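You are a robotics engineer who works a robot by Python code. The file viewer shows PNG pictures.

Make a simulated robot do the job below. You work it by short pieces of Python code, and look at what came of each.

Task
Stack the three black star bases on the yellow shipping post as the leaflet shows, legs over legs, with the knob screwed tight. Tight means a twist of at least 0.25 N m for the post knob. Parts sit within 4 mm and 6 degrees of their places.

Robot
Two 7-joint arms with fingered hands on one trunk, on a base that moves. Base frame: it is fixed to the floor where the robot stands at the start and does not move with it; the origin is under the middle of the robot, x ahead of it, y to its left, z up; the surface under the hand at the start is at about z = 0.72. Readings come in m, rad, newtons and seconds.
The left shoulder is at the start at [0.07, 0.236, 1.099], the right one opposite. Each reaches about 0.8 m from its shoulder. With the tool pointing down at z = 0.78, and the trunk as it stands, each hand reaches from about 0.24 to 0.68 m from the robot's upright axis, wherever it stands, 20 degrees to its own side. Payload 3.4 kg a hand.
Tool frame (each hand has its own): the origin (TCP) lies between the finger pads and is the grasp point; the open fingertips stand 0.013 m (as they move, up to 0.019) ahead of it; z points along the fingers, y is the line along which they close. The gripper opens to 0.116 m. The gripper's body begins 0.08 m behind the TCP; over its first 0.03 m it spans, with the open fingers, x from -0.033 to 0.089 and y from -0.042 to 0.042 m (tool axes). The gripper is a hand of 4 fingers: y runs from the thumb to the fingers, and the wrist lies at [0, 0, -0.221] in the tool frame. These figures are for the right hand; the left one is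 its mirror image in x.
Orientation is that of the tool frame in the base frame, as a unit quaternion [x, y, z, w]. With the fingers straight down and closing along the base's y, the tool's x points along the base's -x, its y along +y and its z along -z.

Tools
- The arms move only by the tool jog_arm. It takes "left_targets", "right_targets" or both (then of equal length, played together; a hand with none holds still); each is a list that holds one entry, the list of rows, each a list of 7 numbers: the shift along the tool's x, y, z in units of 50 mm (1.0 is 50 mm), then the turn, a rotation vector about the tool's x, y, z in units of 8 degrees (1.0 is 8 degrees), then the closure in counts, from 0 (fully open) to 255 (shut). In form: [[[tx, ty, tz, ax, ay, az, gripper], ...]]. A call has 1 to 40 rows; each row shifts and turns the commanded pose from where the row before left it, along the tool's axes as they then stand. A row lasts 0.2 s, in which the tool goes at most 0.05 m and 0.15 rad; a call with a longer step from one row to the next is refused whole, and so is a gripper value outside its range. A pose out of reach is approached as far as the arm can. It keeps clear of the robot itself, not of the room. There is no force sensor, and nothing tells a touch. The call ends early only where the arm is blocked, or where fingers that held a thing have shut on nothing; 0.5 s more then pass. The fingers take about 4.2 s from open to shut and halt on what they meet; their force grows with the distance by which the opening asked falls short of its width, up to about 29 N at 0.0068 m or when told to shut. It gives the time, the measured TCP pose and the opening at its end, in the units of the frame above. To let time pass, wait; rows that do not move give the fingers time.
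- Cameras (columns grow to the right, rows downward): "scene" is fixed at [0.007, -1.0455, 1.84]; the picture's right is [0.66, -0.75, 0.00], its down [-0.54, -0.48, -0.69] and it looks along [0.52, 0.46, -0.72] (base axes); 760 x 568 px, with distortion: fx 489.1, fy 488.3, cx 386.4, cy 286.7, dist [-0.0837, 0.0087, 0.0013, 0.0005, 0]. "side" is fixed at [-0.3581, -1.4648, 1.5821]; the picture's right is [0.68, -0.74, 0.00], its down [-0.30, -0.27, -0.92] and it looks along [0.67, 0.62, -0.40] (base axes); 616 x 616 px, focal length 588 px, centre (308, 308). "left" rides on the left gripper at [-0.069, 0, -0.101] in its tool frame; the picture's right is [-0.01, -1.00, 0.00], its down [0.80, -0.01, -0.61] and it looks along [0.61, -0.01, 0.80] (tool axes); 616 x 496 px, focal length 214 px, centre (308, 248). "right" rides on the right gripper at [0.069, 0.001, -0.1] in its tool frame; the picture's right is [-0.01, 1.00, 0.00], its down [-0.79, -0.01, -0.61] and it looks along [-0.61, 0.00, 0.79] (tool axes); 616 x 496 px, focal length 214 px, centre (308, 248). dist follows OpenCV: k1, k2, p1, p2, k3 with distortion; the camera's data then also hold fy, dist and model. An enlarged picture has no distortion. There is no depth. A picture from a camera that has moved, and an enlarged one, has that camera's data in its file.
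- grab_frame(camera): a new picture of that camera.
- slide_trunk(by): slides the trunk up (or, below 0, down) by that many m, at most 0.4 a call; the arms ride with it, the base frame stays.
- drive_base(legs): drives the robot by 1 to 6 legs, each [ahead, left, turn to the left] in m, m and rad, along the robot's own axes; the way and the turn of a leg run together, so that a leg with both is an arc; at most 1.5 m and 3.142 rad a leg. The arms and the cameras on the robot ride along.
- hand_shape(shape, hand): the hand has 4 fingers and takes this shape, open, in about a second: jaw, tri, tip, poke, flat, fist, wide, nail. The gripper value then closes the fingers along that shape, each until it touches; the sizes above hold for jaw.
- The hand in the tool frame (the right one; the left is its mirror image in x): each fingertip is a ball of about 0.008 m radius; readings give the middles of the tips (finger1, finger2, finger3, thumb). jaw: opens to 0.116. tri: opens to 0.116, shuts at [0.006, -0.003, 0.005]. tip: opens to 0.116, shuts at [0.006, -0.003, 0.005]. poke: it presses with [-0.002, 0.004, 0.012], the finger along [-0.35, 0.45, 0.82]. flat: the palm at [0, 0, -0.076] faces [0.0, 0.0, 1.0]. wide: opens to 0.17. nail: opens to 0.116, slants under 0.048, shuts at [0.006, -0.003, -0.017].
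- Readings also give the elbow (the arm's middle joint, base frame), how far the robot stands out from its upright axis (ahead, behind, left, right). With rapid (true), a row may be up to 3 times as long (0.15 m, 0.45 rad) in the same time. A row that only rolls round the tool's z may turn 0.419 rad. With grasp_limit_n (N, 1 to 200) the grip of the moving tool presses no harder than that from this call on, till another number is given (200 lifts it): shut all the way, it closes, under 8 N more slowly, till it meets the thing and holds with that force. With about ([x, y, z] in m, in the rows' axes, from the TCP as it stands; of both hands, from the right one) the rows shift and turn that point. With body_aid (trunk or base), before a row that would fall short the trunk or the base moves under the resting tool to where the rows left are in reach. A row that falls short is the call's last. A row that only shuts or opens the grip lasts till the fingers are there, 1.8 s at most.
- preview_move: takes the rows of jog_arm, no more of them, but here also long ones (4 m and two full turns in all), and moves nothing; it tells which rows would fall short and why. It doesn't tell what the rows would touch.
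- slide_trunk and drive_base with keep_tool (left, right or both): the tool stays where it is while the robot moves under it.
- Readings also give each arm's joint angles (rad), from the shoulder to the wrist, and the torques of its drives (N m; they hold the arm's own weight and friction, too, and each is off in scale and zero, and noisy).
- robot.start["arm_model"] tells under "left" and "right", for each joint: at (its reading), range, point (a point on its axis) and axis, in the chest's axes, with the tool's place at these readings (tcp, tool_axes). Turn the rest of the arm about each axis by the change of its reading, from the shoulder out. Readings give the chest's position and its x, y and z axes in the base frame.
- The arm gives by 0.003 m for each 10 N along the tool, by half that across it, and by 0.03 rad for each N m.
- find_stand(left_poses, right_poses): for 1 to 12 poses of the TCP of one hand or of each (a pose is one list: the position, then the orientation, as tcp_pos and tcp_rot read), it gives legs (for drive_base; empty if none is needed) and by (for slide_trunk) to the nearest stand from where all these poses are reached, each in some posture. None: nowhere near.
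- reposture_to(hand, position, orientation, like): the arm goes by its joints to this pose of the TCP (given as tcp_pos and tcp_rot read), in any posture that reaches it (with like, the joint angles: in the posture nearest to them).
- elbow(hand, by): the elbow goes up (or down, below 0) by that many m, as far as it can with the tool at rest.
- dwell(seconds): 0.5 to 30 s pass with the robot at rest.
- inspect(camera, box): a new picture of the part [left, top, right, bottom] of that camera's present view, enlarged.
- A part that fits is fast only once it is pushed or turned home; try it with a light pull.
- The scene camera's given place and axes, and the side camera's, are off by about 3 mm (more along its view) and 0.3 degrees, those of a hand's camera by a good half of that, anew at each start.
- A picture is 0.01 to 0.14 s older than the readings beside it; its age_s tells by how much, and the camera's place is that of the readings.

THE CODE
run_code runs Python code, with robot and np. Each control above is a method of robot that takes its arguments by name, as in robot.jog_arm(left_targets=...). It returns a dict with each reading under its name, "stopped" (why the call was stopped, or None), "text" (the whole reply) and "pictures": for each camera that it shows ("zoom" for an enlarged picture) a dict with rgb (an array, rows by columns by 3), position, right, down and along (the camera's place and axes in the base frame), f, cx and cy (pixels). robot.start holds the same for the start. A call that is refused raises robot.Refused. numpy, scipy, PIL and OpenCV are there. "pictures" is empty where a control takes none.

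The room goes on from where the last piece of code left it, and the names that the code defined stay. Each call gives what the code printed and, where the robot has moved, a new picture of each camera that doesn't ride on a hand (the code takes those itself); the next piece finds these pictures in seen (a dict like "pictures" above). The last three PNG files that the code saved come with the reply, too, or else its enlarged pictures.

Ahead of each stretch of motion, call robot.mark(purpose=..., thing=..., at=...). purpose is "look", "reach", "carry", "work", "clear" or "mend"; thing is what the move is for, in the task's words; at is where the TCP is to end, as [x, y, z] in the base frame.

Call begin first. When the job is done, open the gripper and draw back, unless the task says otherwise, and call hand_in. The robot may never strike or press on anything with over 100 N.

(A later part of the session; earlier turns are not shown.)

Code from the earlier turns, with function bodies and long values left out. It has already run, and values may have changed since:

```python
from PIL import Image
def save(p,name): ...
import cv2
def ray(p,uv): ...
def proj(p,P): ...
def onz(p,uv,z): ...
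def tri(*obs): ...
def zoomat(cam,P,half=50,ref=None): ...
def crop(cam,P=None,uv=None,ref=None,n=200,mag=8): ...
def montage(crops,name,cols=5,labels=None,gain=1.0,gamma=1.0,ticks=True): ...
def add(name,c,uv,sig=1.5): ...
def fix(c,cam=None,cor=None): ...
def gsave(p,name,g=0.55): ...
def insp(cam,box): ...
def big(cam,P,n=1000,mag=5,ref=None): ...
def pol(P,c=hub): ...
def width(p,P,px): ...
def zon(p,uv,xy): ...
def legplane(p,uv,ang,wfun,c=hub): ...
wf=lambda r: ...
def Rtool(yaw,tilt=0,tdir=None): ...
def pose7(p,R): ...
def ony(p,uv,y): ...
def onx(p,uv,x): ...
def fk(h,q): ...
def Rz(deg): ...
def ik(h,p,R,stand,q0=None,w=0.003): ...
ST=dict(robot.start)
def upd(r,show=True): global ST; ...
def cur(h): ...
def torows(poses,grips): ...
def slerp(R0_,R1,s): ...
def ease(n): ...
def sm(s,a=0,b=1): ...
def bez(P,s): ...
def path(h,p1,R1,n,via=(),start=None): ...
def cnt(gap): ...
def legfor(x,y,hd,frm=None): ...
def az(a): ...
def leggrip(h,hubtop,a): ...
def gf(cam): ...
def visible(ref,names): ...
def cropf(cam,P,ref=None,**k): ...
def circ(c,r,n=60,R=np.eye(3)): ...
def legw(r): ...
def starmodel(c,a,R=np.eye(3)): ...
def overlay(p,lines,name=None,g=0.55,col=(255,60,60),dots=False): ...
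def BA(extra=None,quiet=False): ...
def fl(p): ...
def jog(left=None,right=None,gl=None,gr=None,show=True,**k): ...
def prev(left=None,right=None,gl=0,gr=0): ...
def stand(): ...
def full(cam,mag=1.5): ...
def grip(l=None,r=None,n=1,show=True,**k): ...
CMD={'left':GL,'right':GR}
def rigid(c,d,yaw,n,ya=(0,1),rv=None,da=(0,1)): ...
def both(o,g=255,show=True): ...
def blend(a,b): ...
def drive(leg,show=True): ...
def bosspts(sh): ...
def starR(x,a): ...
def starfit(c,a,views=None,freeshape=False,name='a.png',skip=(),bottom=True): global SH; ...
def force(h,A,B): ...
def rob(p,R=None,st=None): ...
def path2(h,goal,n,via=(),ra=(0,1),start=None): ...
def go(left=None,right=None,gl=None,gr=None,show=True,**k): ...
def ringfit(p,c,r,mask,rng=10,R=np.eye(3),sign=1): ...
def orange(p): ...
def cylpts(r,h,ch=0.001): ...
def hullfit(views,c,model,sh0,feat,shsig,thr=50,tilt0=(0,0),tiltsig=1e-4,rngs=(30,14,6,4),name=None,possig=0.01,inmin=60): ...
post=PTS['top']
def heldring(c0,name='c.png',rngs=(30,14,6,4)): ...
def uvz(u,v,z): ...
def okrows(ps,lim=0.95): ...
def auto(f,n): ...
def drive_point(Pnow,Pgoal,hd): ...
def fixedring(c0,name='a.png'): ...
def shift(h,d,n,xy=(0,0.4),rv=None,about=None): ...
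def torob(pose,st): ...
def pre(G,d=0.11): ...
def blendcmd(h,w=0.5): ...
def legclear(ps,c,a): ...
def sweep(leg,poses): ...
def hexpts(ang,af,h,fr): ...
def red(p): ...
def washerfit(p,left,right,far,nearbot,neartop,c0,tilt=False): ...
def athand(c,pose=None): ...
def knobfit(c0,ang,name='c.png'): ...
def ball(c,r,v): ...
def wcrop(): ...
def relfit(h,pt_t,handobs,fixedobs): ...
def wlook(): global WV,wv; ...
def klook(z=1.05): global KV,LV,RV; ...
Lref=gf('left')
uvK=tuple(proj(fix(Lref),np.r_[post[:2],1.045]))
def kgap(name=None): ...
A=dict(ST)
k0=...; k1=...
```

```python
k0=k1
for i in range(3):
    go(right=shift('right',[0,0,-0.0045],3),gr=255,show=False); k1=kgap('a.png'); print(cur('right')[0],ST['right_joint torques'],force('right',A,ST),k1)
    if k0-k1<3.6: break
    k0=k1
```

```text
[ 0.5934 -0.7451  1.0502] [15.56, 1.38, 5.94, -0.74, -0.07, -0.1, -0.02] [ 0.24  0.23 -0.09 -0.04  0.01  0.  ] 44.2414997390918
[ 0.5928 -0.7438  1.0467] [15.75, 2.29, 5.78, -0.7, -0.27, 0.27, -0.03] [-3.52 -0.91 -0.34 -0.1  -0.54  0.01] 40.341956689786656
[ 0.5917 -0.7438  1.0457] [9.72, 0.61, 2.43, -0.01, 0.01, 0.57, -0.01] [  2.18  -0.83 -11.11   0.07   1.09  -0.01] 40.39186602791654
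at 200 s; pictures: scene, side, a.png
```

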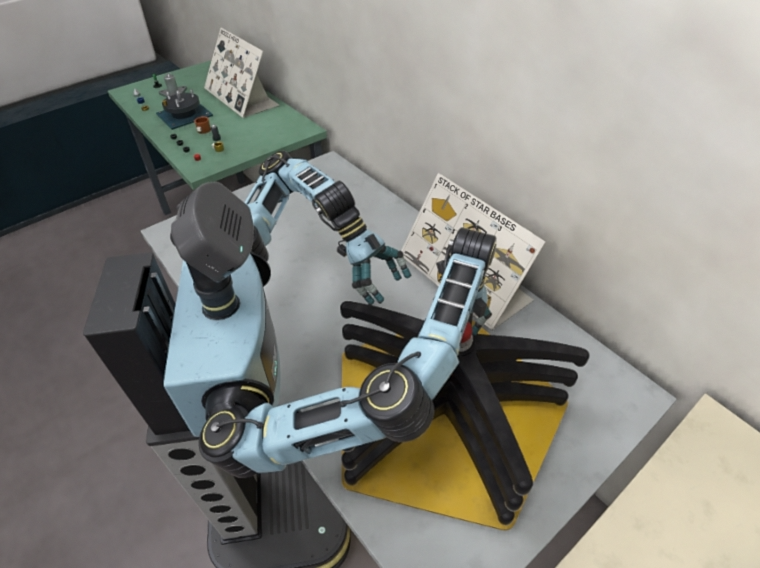

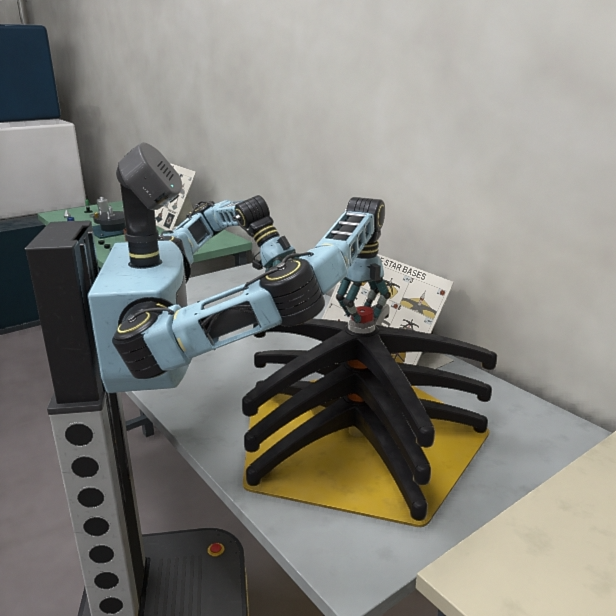

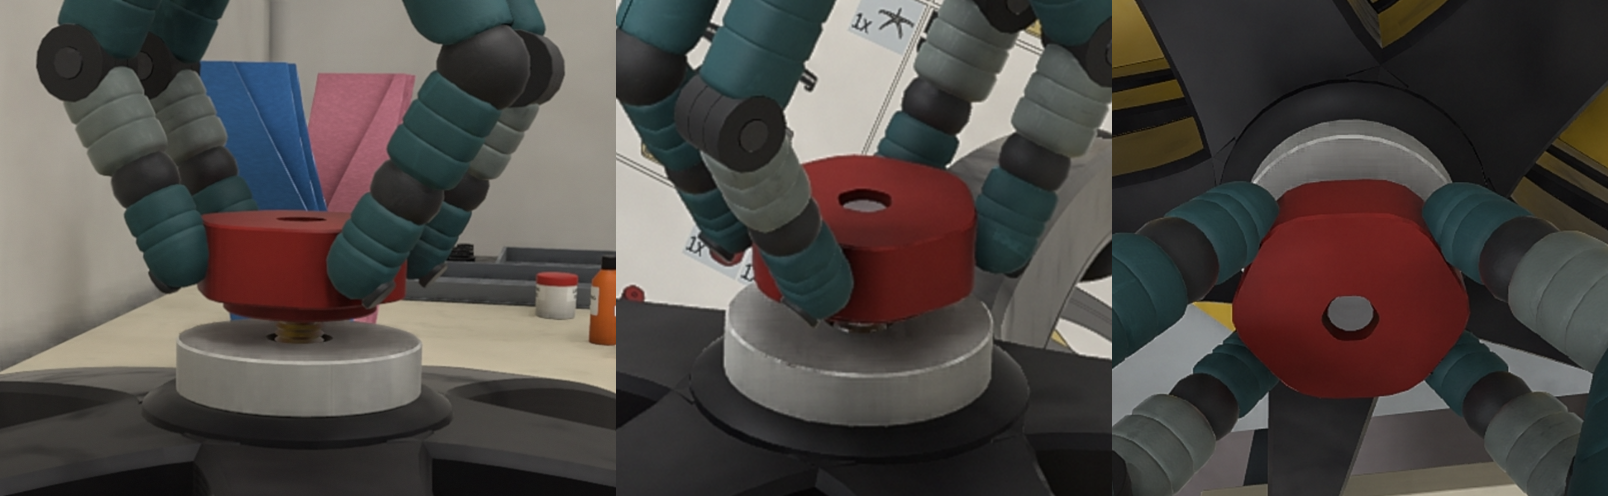

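```python
robot.mark(purpose='work',thing='post knob',at=fl(np.r_[post[:2],1.04]))
def roll(deg,g,step=20,dz=0):
    n=int(np.ceil(abs(deg)/step))
    if n>=4:
        w=np.r_[0.35,0.7,np.ones(n-2),0.7,0.35]
    else: w=np.ones(n)
    w=w/w.sum(); gs=np.broadcast_to(g,len(w))
    r=upd(robot.jog_arm(right_targets=[[[0,0,float(dz*x/0.05),0,0,float(deg*x/8),float(gg)] for x,gg in zip(w,gs)]]),False)
    p,R=CMD['right']; CMD['right']=(p+dz*R[:,2],R@Rz(deg))
    if 'short' in r['text']: print(r['text'][:300])
    return r
def rep(name='a.png'):
    p,R=cur('right'); print('t',ST['t'],p,'az %.1f cmd %.1f'%(np.degrees(np.arctan2(R[1,0],R[0,0])),np.degrees(np.arctan2(CMD['right'][1][1,0],CMD['right'][1][0,0]))),'q7',ST['right_joint angles'][6],'tq',ST['right_joint torques'],'F',force('right',A,ST),'gap',ST['right_finger_gap'],'k %.2f'%kgap(name))
roll(150,255); rep()
```

```text
t 202.7 [ 0.5929 -0.7463  1.0462] az -78.1 cmd -78.0 q7 0.07 tq [10.38, -0.27, 3.51, 0.19, 0.43, 0.19, 0.02] F [ 7.54 -0.09 -8.13  0.44  2.03 -0.05] gap 0.0339 k 39.59
at 203 s; pictures: scene, side, a.png
```

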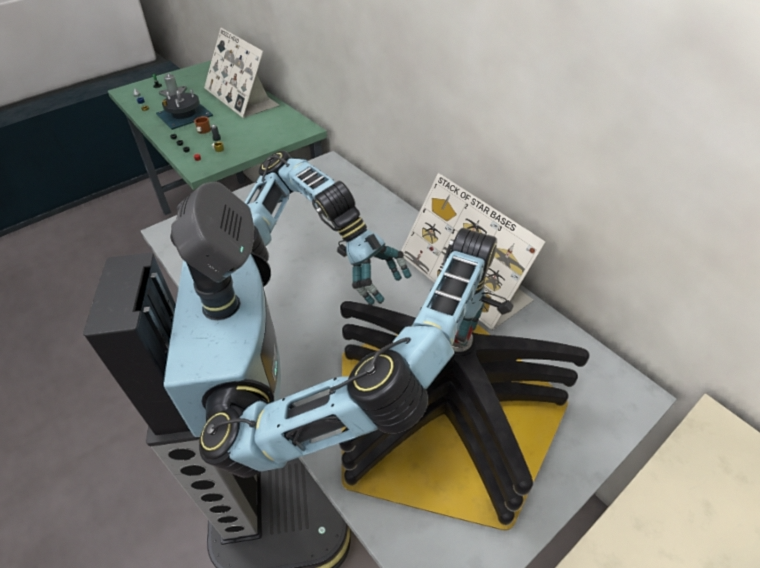

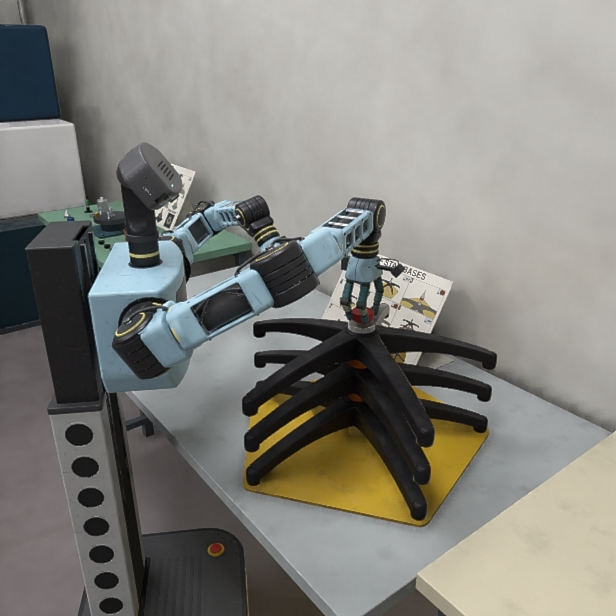

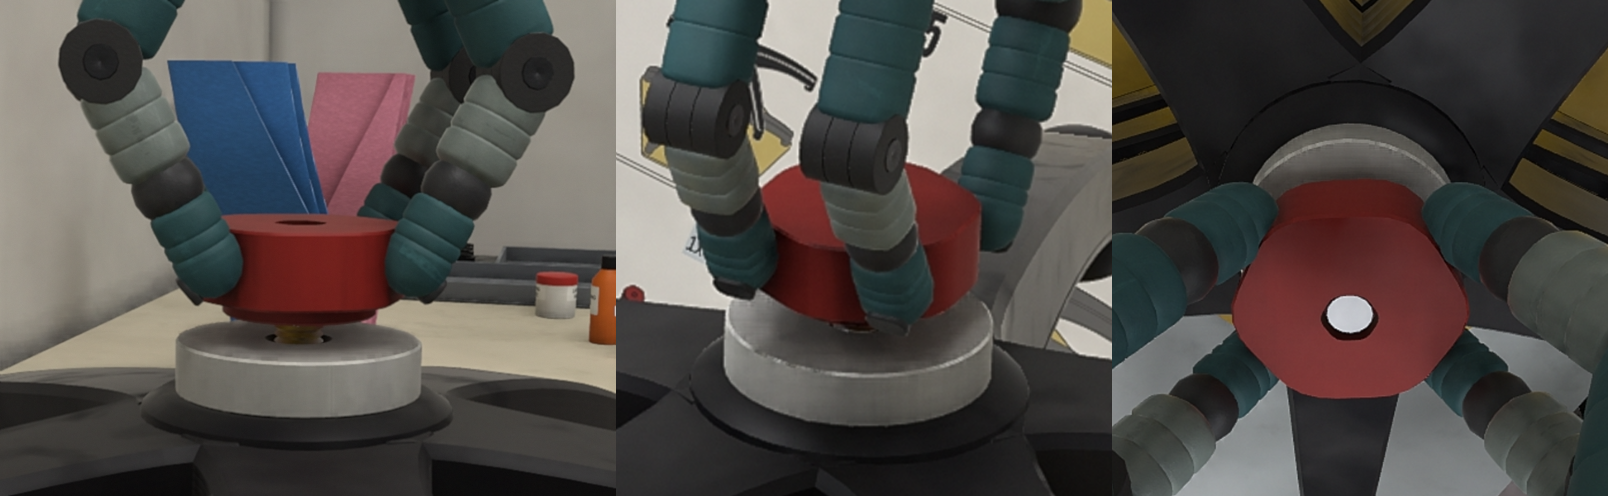

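```python
roll(150,255); rep('b.png')
gO=cnt(0.054)
def regrip(back=300,dz=0):
    grip(r=gO,show=False); assert ST['right_finger_gap']>0.05, ST['right_finger_gap']
    roll(-back,gO,step=23,dz=dz); assert not ST['stopped']
regrip(dz=-0.002); rep('a.png')
p,R=cur('right'); cK3,kt2,ka=knobfit(np.r_[post[:2],1.049],42)
```

```text
t 205.3 [ 0.5919 -0.7444  1.045 ] az 132.1 cmd 132.0 q7 2.545 tq [11.86, 1.51, 2.62, -2.09, -0.35, -0.41, 0.02] F [17.21 -7.6  -3.62  1.4   3.43 -0.05] gap 0.0338 k 38.99
t 210.3 [ 0.5917 -0.745   1.0436] az 71.9 cmd 72.0 q7 -2.489 tq [14.92, 1.51, 5.77, -0.37, -0.1, -0.15, -0.03] F [-2.42  0.41 -2.24 -0.09 -0.64  0.01] gap 0.0542 k 39.33
top centre [ 0.5917 -0.7438  1.05  ] tilt deg [0.0001 0.0001] shape [0.7635 0.0485 0.017  0.015 ] med res 0.52 [119]
knob top in tool [ 0.0012 -0.0003 -0.0064] corner angle 43.746617913937605
at 210 s; pictures: scene, side, b.png, a.png, c.png
```

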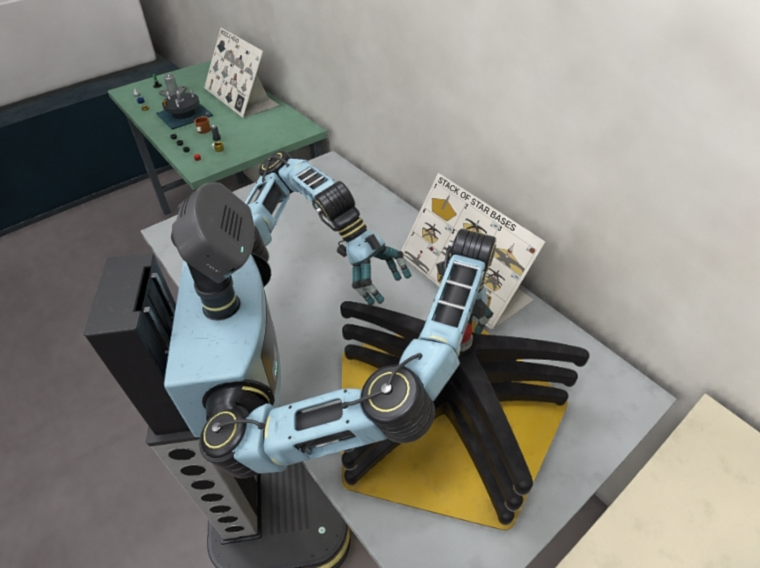

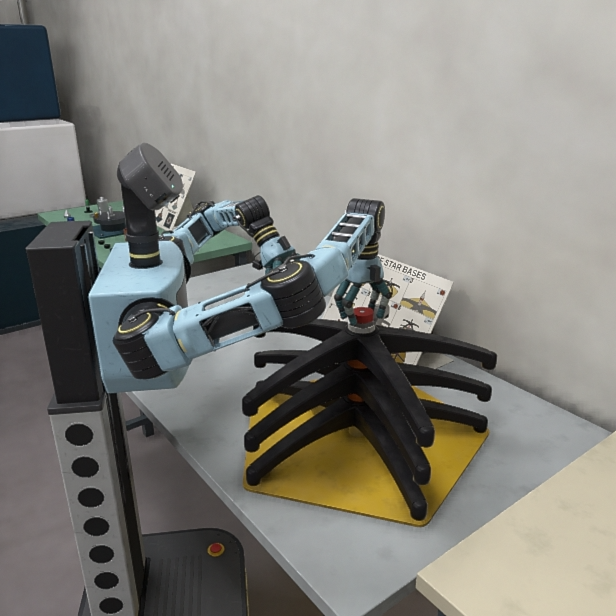

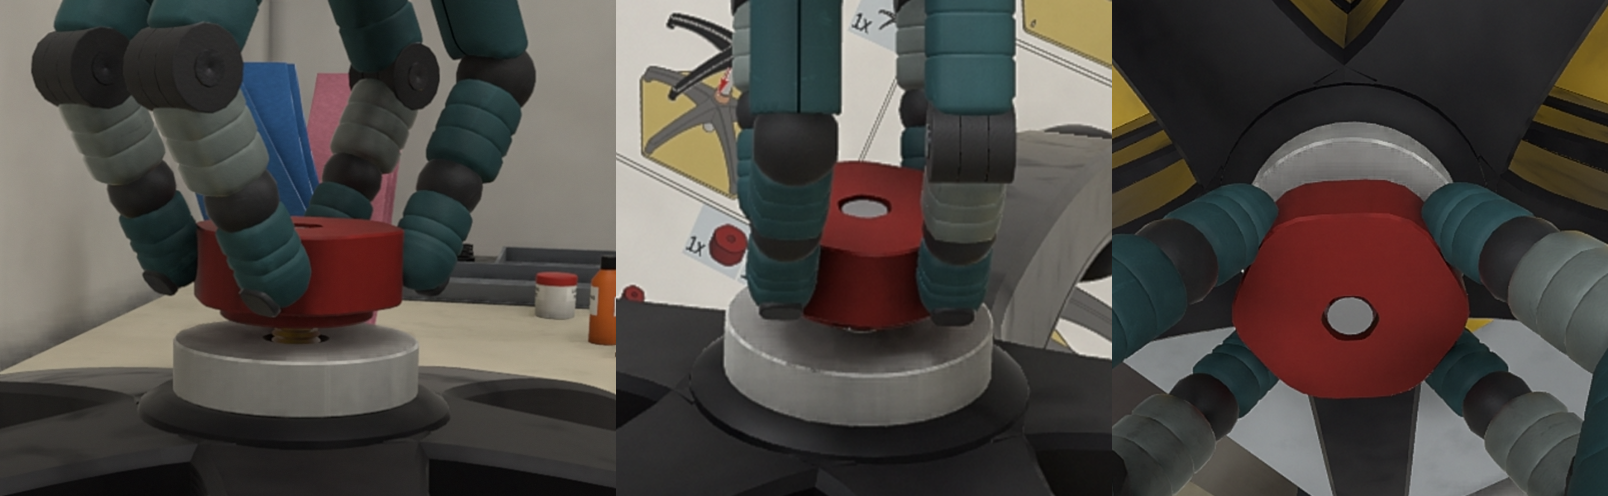

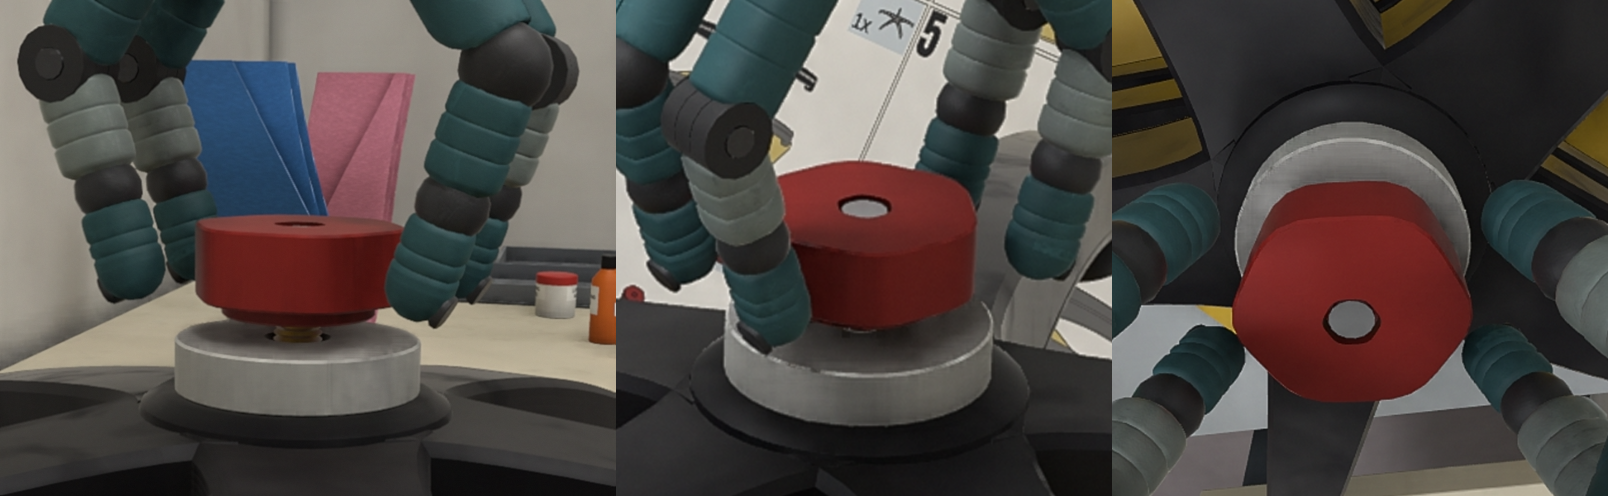

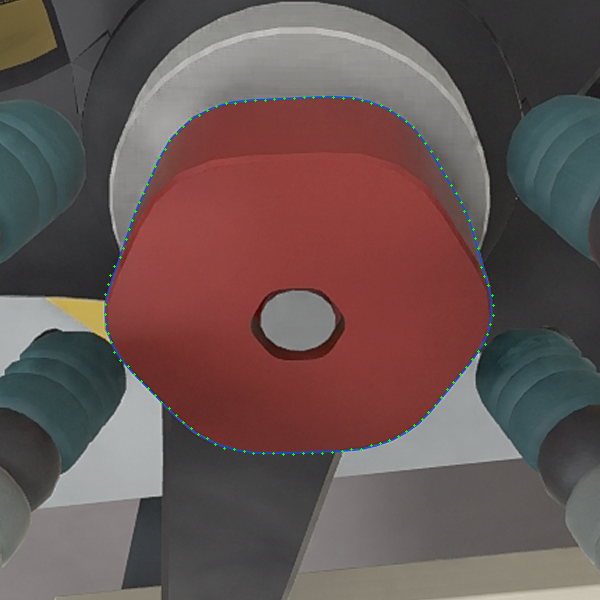

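```python
grip(r=255,show=False); roll(300,255,dz=0.0012); rep('b.png')
assert abs(ST['right_joint torques'][6])<0.12 and not ST['stopped']
regrip(dz=-0.0015)
grip(r=255,show=False); roll(300,255,dz=0.0013); rep('b.png')
assert abs(ST['right_joint torques'][6])<0.12 and not ST['stopped']
regrip(); rep('a.png')
LV=cropf('left',np.r_[post[:2],1.03],gf('left'),n=900,mag=18); Image.fromarray(overlay(LV,[],g=.7)[::-1,::-1]).save('c.png')
```

```text
t 216.7 [ 0.5907 -0.7451  1.0409] az 131.6 cmd 132.0 q7 2.557 tq [19.34, 3.08, 5.44, -5.06, -0.43, -0.95, 0.03] F [12.18 -5.26  9.58  0.84  1.78 -0.06] gap 0.0328 k 0.28
t 228.3 [ 0.5923 -0.7445  1.0409] az 131.7 cmd 132.0 q7 2.555 tq [14.71, 1.89, 4.54, -3.12, -0.05, -0.06, -0.03] F [16.34 -5.88  3.45  1.29  3.63 -0.  ] gap 0.0346 k 36.35
t 233.2 [ 0.593  -0.7448  1.0438] az 72.2 cmd 72.0 q7 -2.491 tq [15.18, 1.48, 5.93, -0.4, -0.12, -0.16, -0.04] F [-2.2   0.48 -1.65 -0.12 -0.61  0.02] gap 0.0549 k 36.28
at 233 s; pictures: scene, side, b.png, a.png, c.png
```

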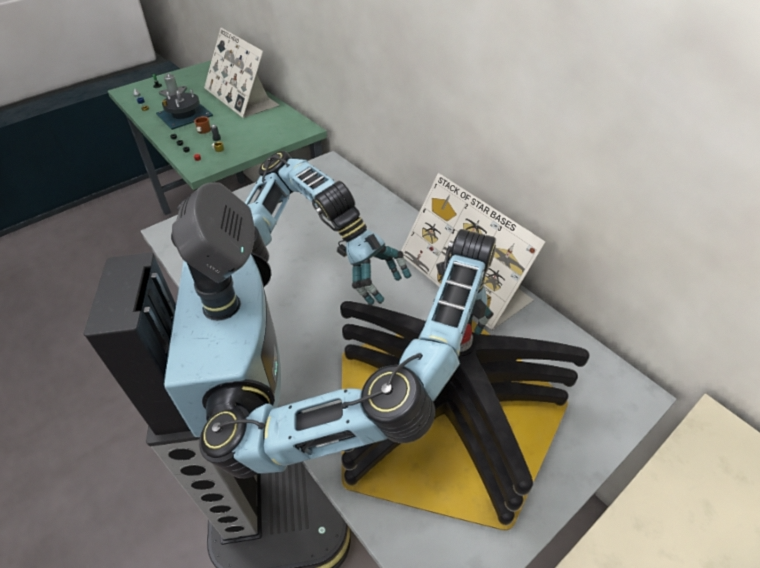

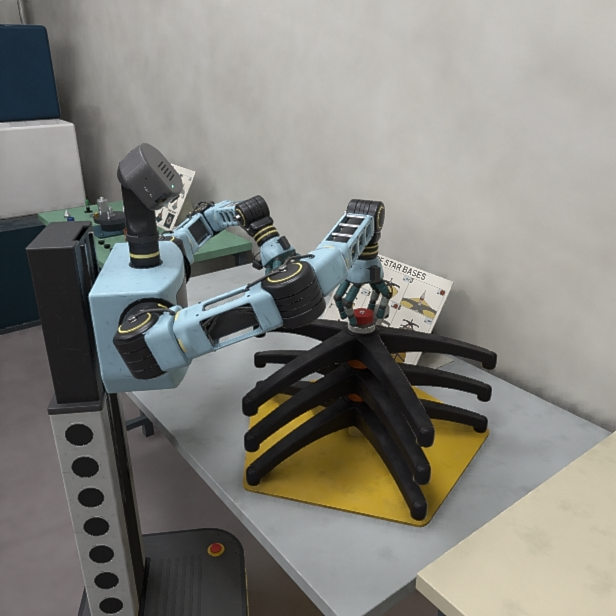

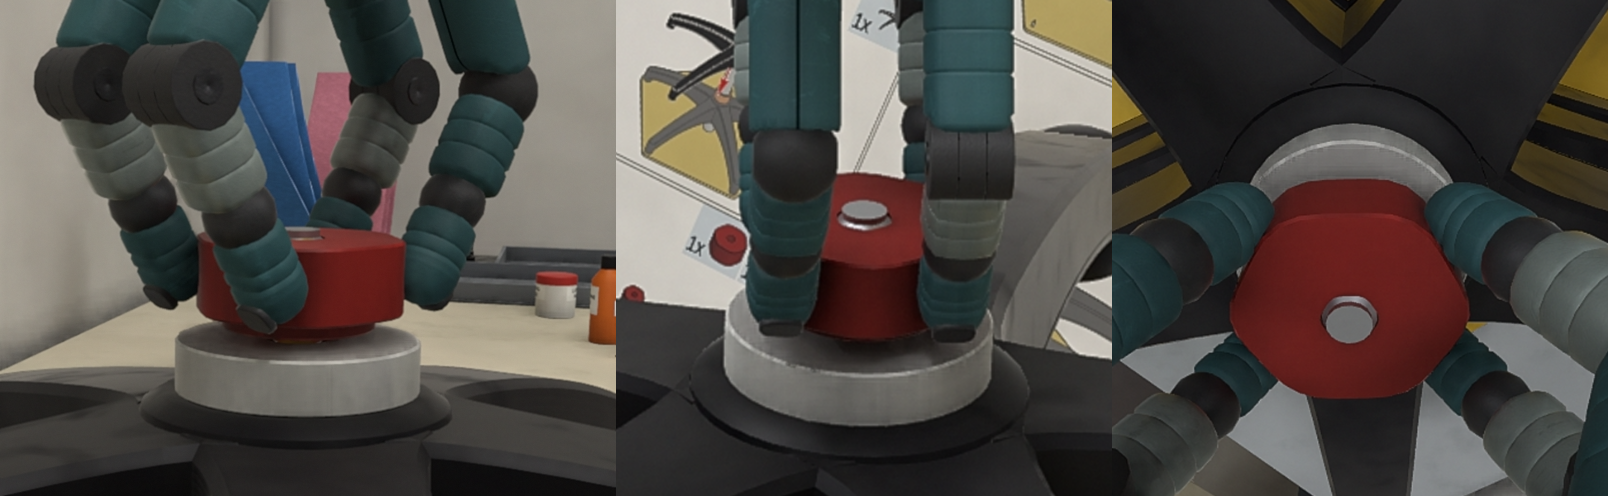

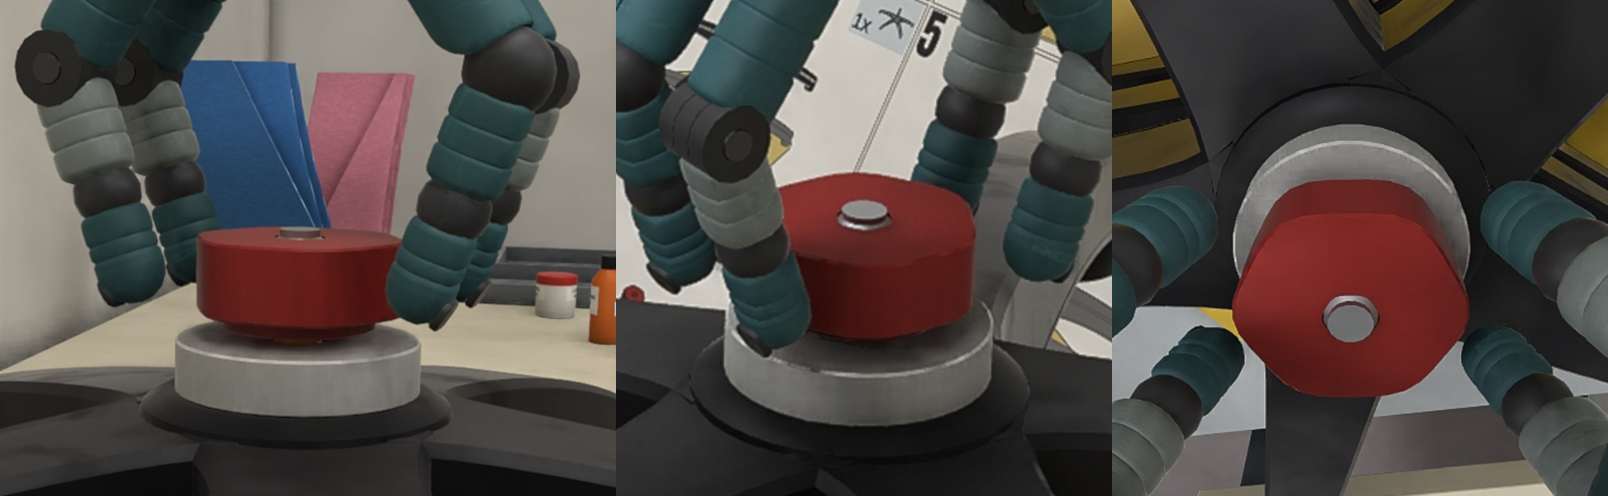

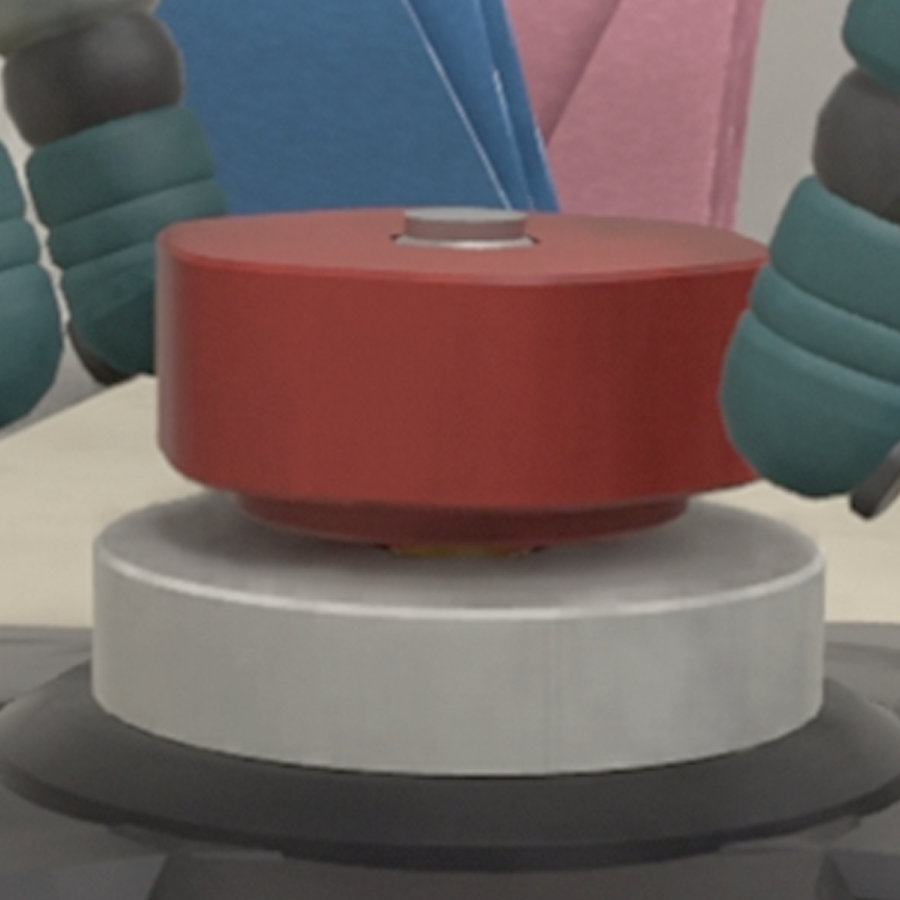

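```python
grip(r=255,show=False); roll(300,255,dz=0.0016); rep('b.png')
assert abs(ST['right_joint torques'][6])<0.12 and not ST['stopped']
regrip(); rep('a.png')
LV=cropf('left',np.r_[post[:2],1.03],gf('left'),n=900,mag=18); Image.fromarray(overlay(LV,[],g=.7)[::-1,::-1]).save('c.png')
```

```text
t 239.4 [ 0.592  -0.7447  1.0409] az 131.9 cmd 132.0 q7 2.56 tq [16.23, 2.36, 5.03, -3.85, -0.15, -0.25, -0.01] F [15.43 -5.75  5.97  1.18  3.23 -0.02] gap 0.0351 k 35.00
t 245.1 [ 0.5922 -0.7439  1.0399] az 71.9 cmd 72.0 q7 -2.484 tq [15.07, 1.43, 5.87, -0.37, -0.12, -0.17, -0.05] F [-2.11  0.5  -1.88 -0.12 -0.6   0.03] gap 0.0549 k 34.93
at 245 s; pictures: scene, side, b.png, a.png, c.png
```

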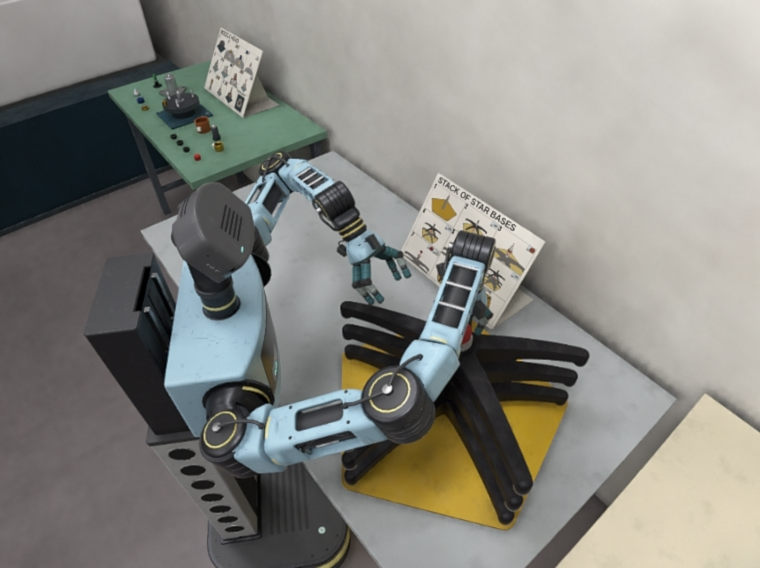

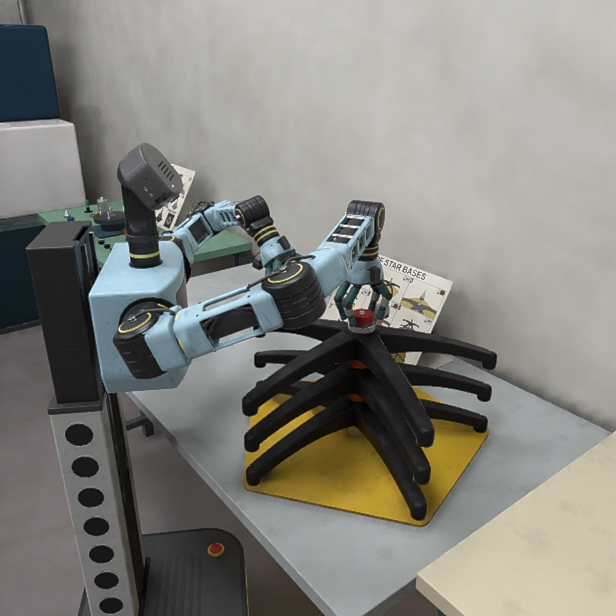

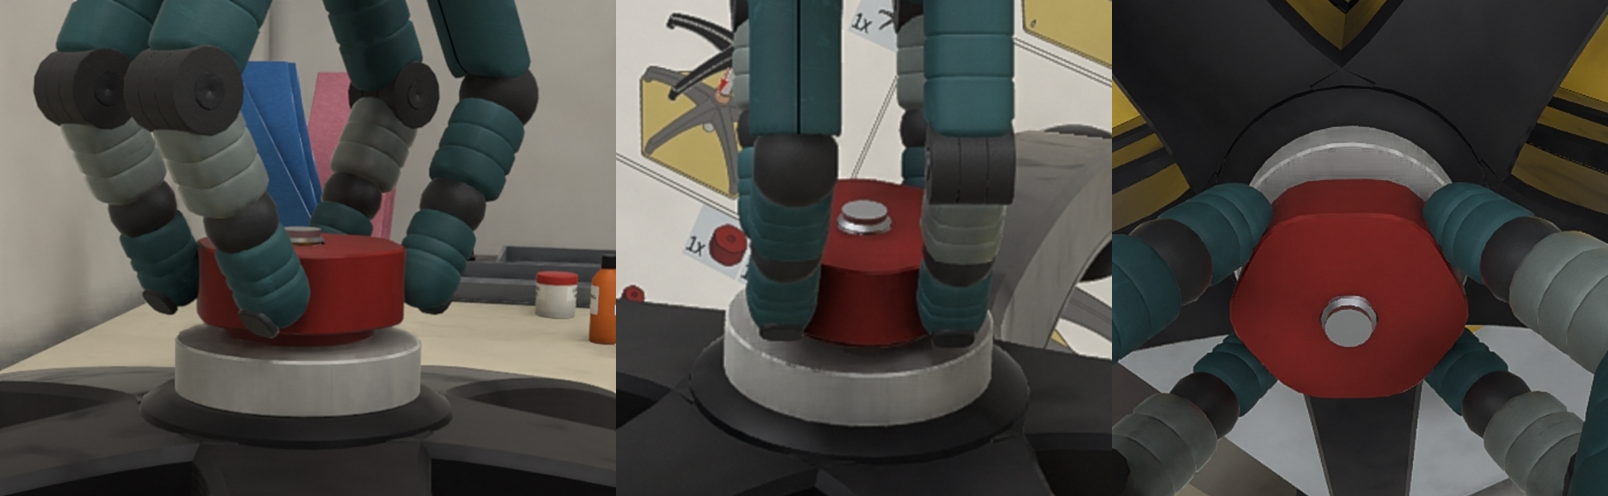

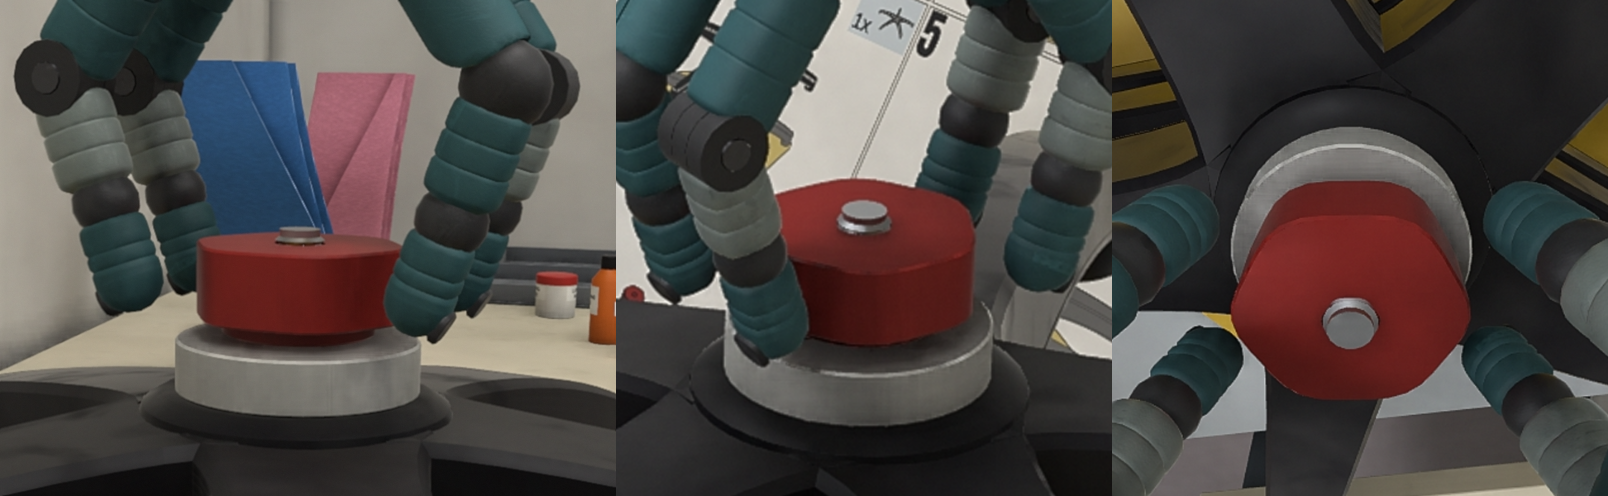

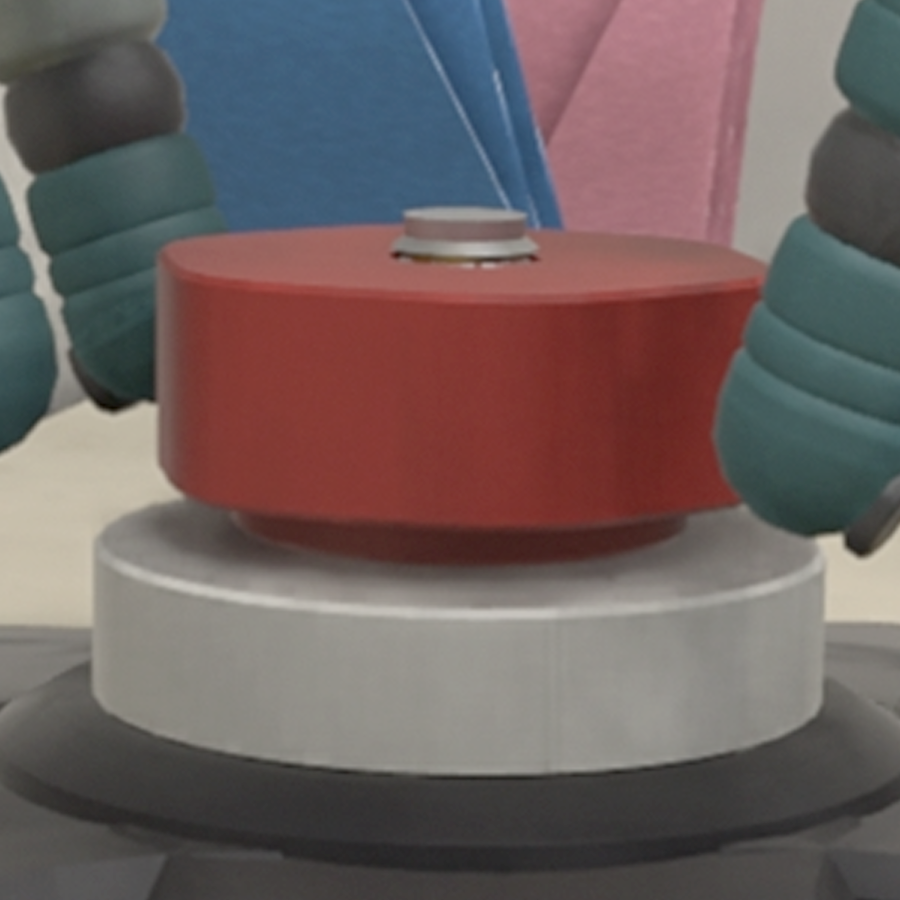

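```python
grip(r=255,show=False); roll(150,255,dz=0.0008); rep('b.png'); tot=150
while ST['right_joint torques'][6]<0.1 and ST['right_joint torques'][6]>-0.15 and tot<300 and not ST['stopped']:
    roll(15,255,step=8); tot+=15; print(tot,end=' '); rep('a.png')
```

```text
t 249.6 [ 0.5921 -0.7449  1.038 ] az -78.2 cmd -78.0 q7 0.082 tq [16.79, 0.84, 6.95, -1.4, 0.3, 0.03, 0.03] F [ 5.16  1.09  4.69  0.09  1.33 -0.05] gap 0.0341 k 34.42
165 t 250.6 [ 0.592  -0.745   1.0379] az -93.1 cmd -93.0 q7 0.335 tq [17.45, 0.91, 6.97, -1.33, 0.3, -0.04, 0.03] F [ 3.51  1.51  5.09 -0.    0.9  -0.05] gap 0.0341 k 34.42
180 t 251.6 [ 0.5918 -0.745   1.0378] az -108.0 cmd -108.0 q7 0.578 tq [17.22, 0.98, 6.74, -1.52, 0.16, 0.05, -0.02] F [ 4.78  0.75  5.01  0.01  1.22 -0.  ] gap 0.0342 k 34.35
195 t 252.6 [ 0.5918 -0.7451  1.0379] az -123.2 cmd -123.0 q7 0.833 tq [19.24, 1.93, 7.18, -3.12, -0.31, -0.37, 0.02] F [ 7.9  -1.31  9.17  0.09  1.39 -0.04] gap 0.0342 k 37.11
210 t 253.6 [ 0.5916 -0.7452  1.0378] az -138.3 cmd -138.0 q7 1.086 tq [19.46, 1.53, 7.45, -3.17, -0.11, -0.97, 0.0] F [ 8.53 -0.18  8.72  0.16  1.01 -0.02] gap 0.0342 k 34.16
225 t 254.8 [ 0.5922 -0.7458  1.0384] az -152.9 cmd -153.0 q7 1.335 tq [19.47, 2.21, 7.34, -3.35, -0.19, -0.86, 0.02] F [ 6.67 -1.09  8.64  0.27  0.67 -0.05] gap 0.0342 k 36.68
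240 t 255.8 [ 0.592  -0.7456  1.0383] az -168.3 cmd -168.0 q7 1.595 tq [18.74, 1.78, 7.57, -3.23, 0.15, -0.64, 0.04] F [ 8.62 -0.47  8.71  0.43  1.41 -0.06] gap 0.0342 k 34.06
255 t 256.8 [ 0.5919 -0.7455  1.0383] az 177.1 cmd 177.0 q7 1.834 tq [19.38, 1.91, 7.1, -3.72, -0.13, -0.89, 0.06] F [ 9.51 -1.17  9.07  0.31  1.29 -0.08] gap 0.0342 k 34.07
270 t 257.8 [ 0.5919 -0.7453  1.0382] az 161.9 cmd 162.0 q7 2.077 tq [19.08, 1.91, 6.68, -4.18, 0.03, -0.88, 0.06] F [12.48 -2.04  9.38  0.63  1.99 -0.09] gap 0.0342 k 0.26
285 t 258.8 [ 0.5914 -0.7451  1.0371] az 147.2 cmd 147.0 q7 2.318 tq [19.19, 2.32, 6.51, -4.32, -0.04, -0.91, 0.19] F [10.94 -2.31  9.14  0.6   1.6  -0.21] gap 0.0342 k 33.99
at 259 s; pictures: scene, side, b.png, a.png
```

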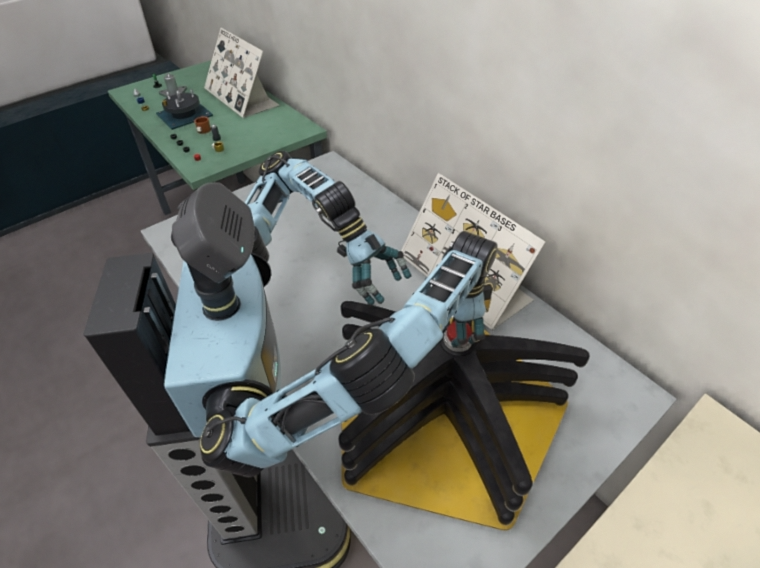

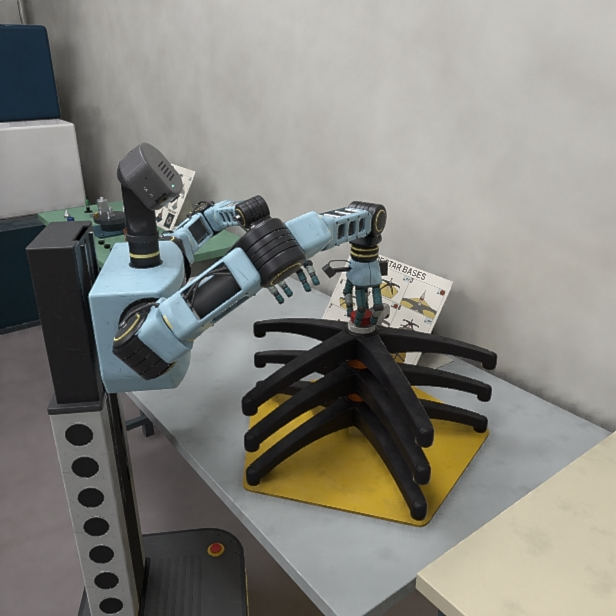

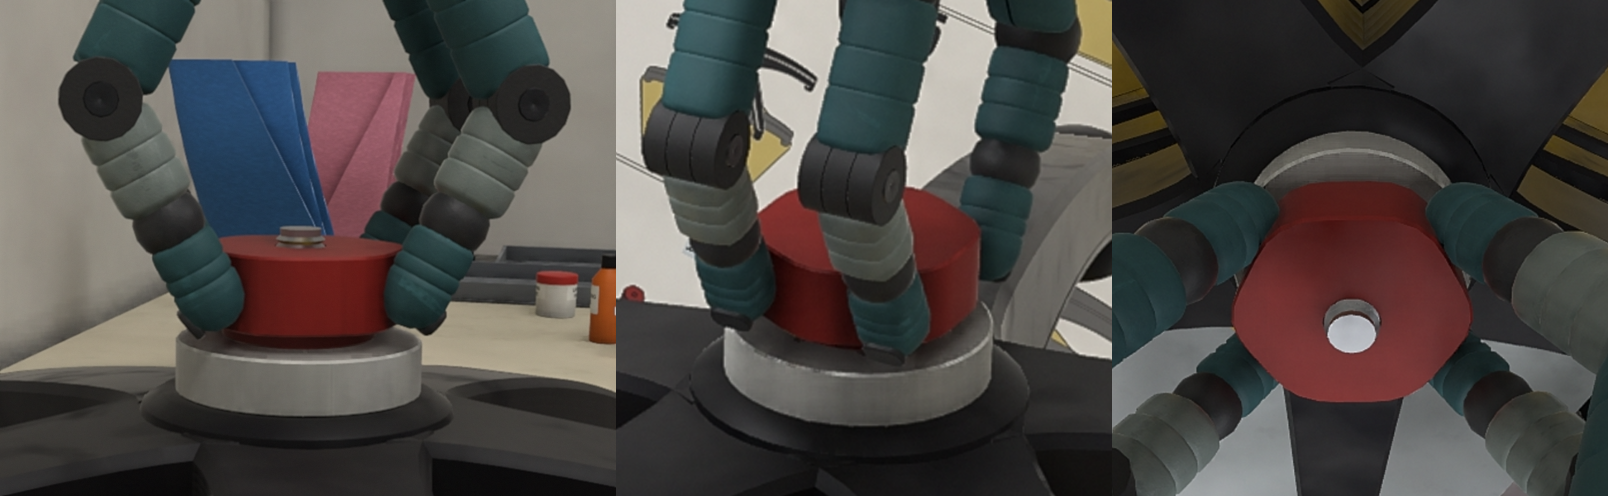

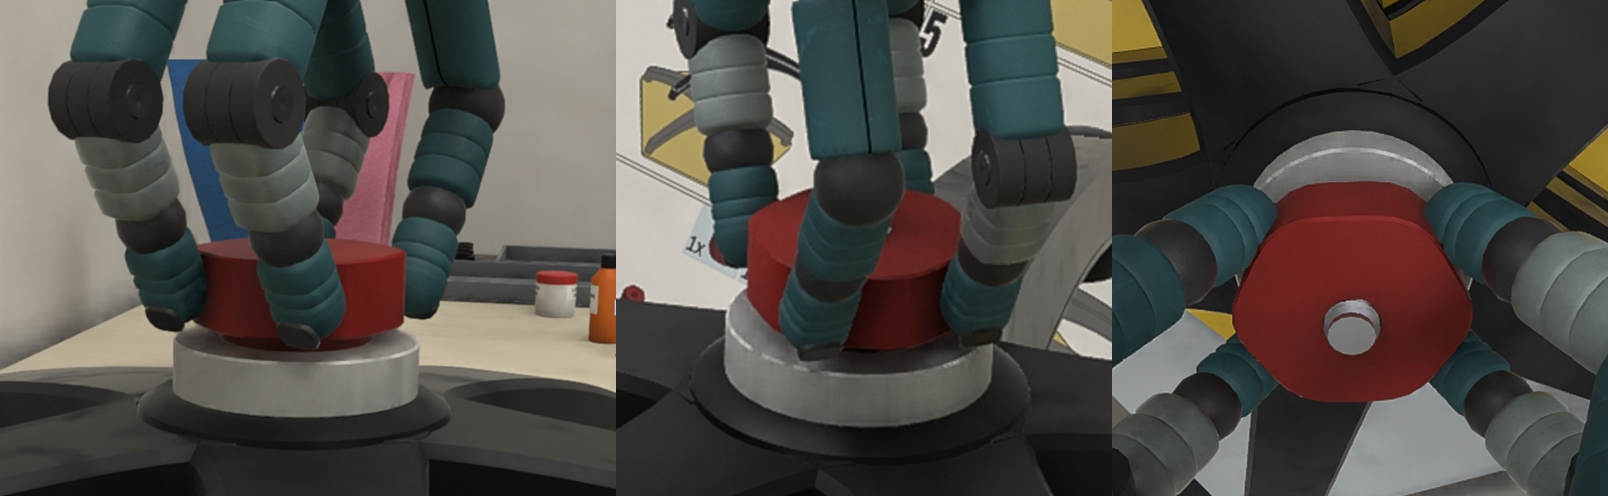

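```python
while ST['right_joint torques'][6]<0.52 and ST['right_joint angles'][6]<2.85 and not ST['stopped']:
    roll(8,255,step=4); tot+=8; print(tot,end=' '); rep('a.png')
p,R=cur('right'); a_=np.degrees(np.arctan2(R[1,0],R[0,0])); _,_,ka=knobfit(np.r_[post[:2],1.044],a_-28); print('knob rel. hand',ka-a_)
```

```text
293 t 259.8 [ 0.5914 -0.745   1.037 ] az 139.3 cmd 139.0 q7 2.449 tq [17.53, 1.91, 5.83, -3.97, 0.04, -0.91, 0.26] F [13.48 -2.79  6.41  0.78  2.18 -0.29] gap 0.0342 k 34.19
301 t 260.9 [ 0.5915 -0.7448  1.0371] az 131.6 cmd 131.0 q7 2.574 tq [18.57, 2.34, 6.12, -4.64, 0.14, -0.81, 0.33] F [13.89 -3.06  9.15  0.9   2.38 -0.36] gap 0.0342 k 36.47
309 t 261.9 [ 0.5915 -0.7447  1.0371] az 123.8 cmd 123.0 q7 2.704 tq [19.0, 2.39, 6.03, -4.61, 0.09, -0.87, 0.27] F [12.33 -2.89  9.23  0.81  1.96 -0.3 ] gap 0.0342 k 33.90
317 t 262.9 [ 0.5916 -0.7446  1.037 ] az 115.9 cmd 115.0 q7 2.829 tq [18.66, 2.55, 5.51, -4.68, 0.13, -0.83, 0.44] F [12.66 -3.42  8.61  0.93  2.07 -0.48] gap 0.0342 k 33.73
325 t 263.9 [ 0.5916 -0.7446  1.037 ] az 108.7 cmd 107.0 q7 2.944 tq [18.76, 3.48, 4.91, -4.89, 0.08, -0.56, 0.65] F [10.48 -4.77  8.9   1.11  1.84 -0.69] gap 0.0341 k 33.79
top centre [ 0.591  -0.7437  1.0435] tilt deg [0.0005 0.0001] shape [1.4253 0.0485 0.017  0.015 ] med res 0.69 [96]
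knob top in tool [ 0.001  -0.0003 -0.0065] corner angle 81.66234388201872
knob rel. hand -27.049472700687787
at 264 s; pictures: scene, side, a.png, c.png
```

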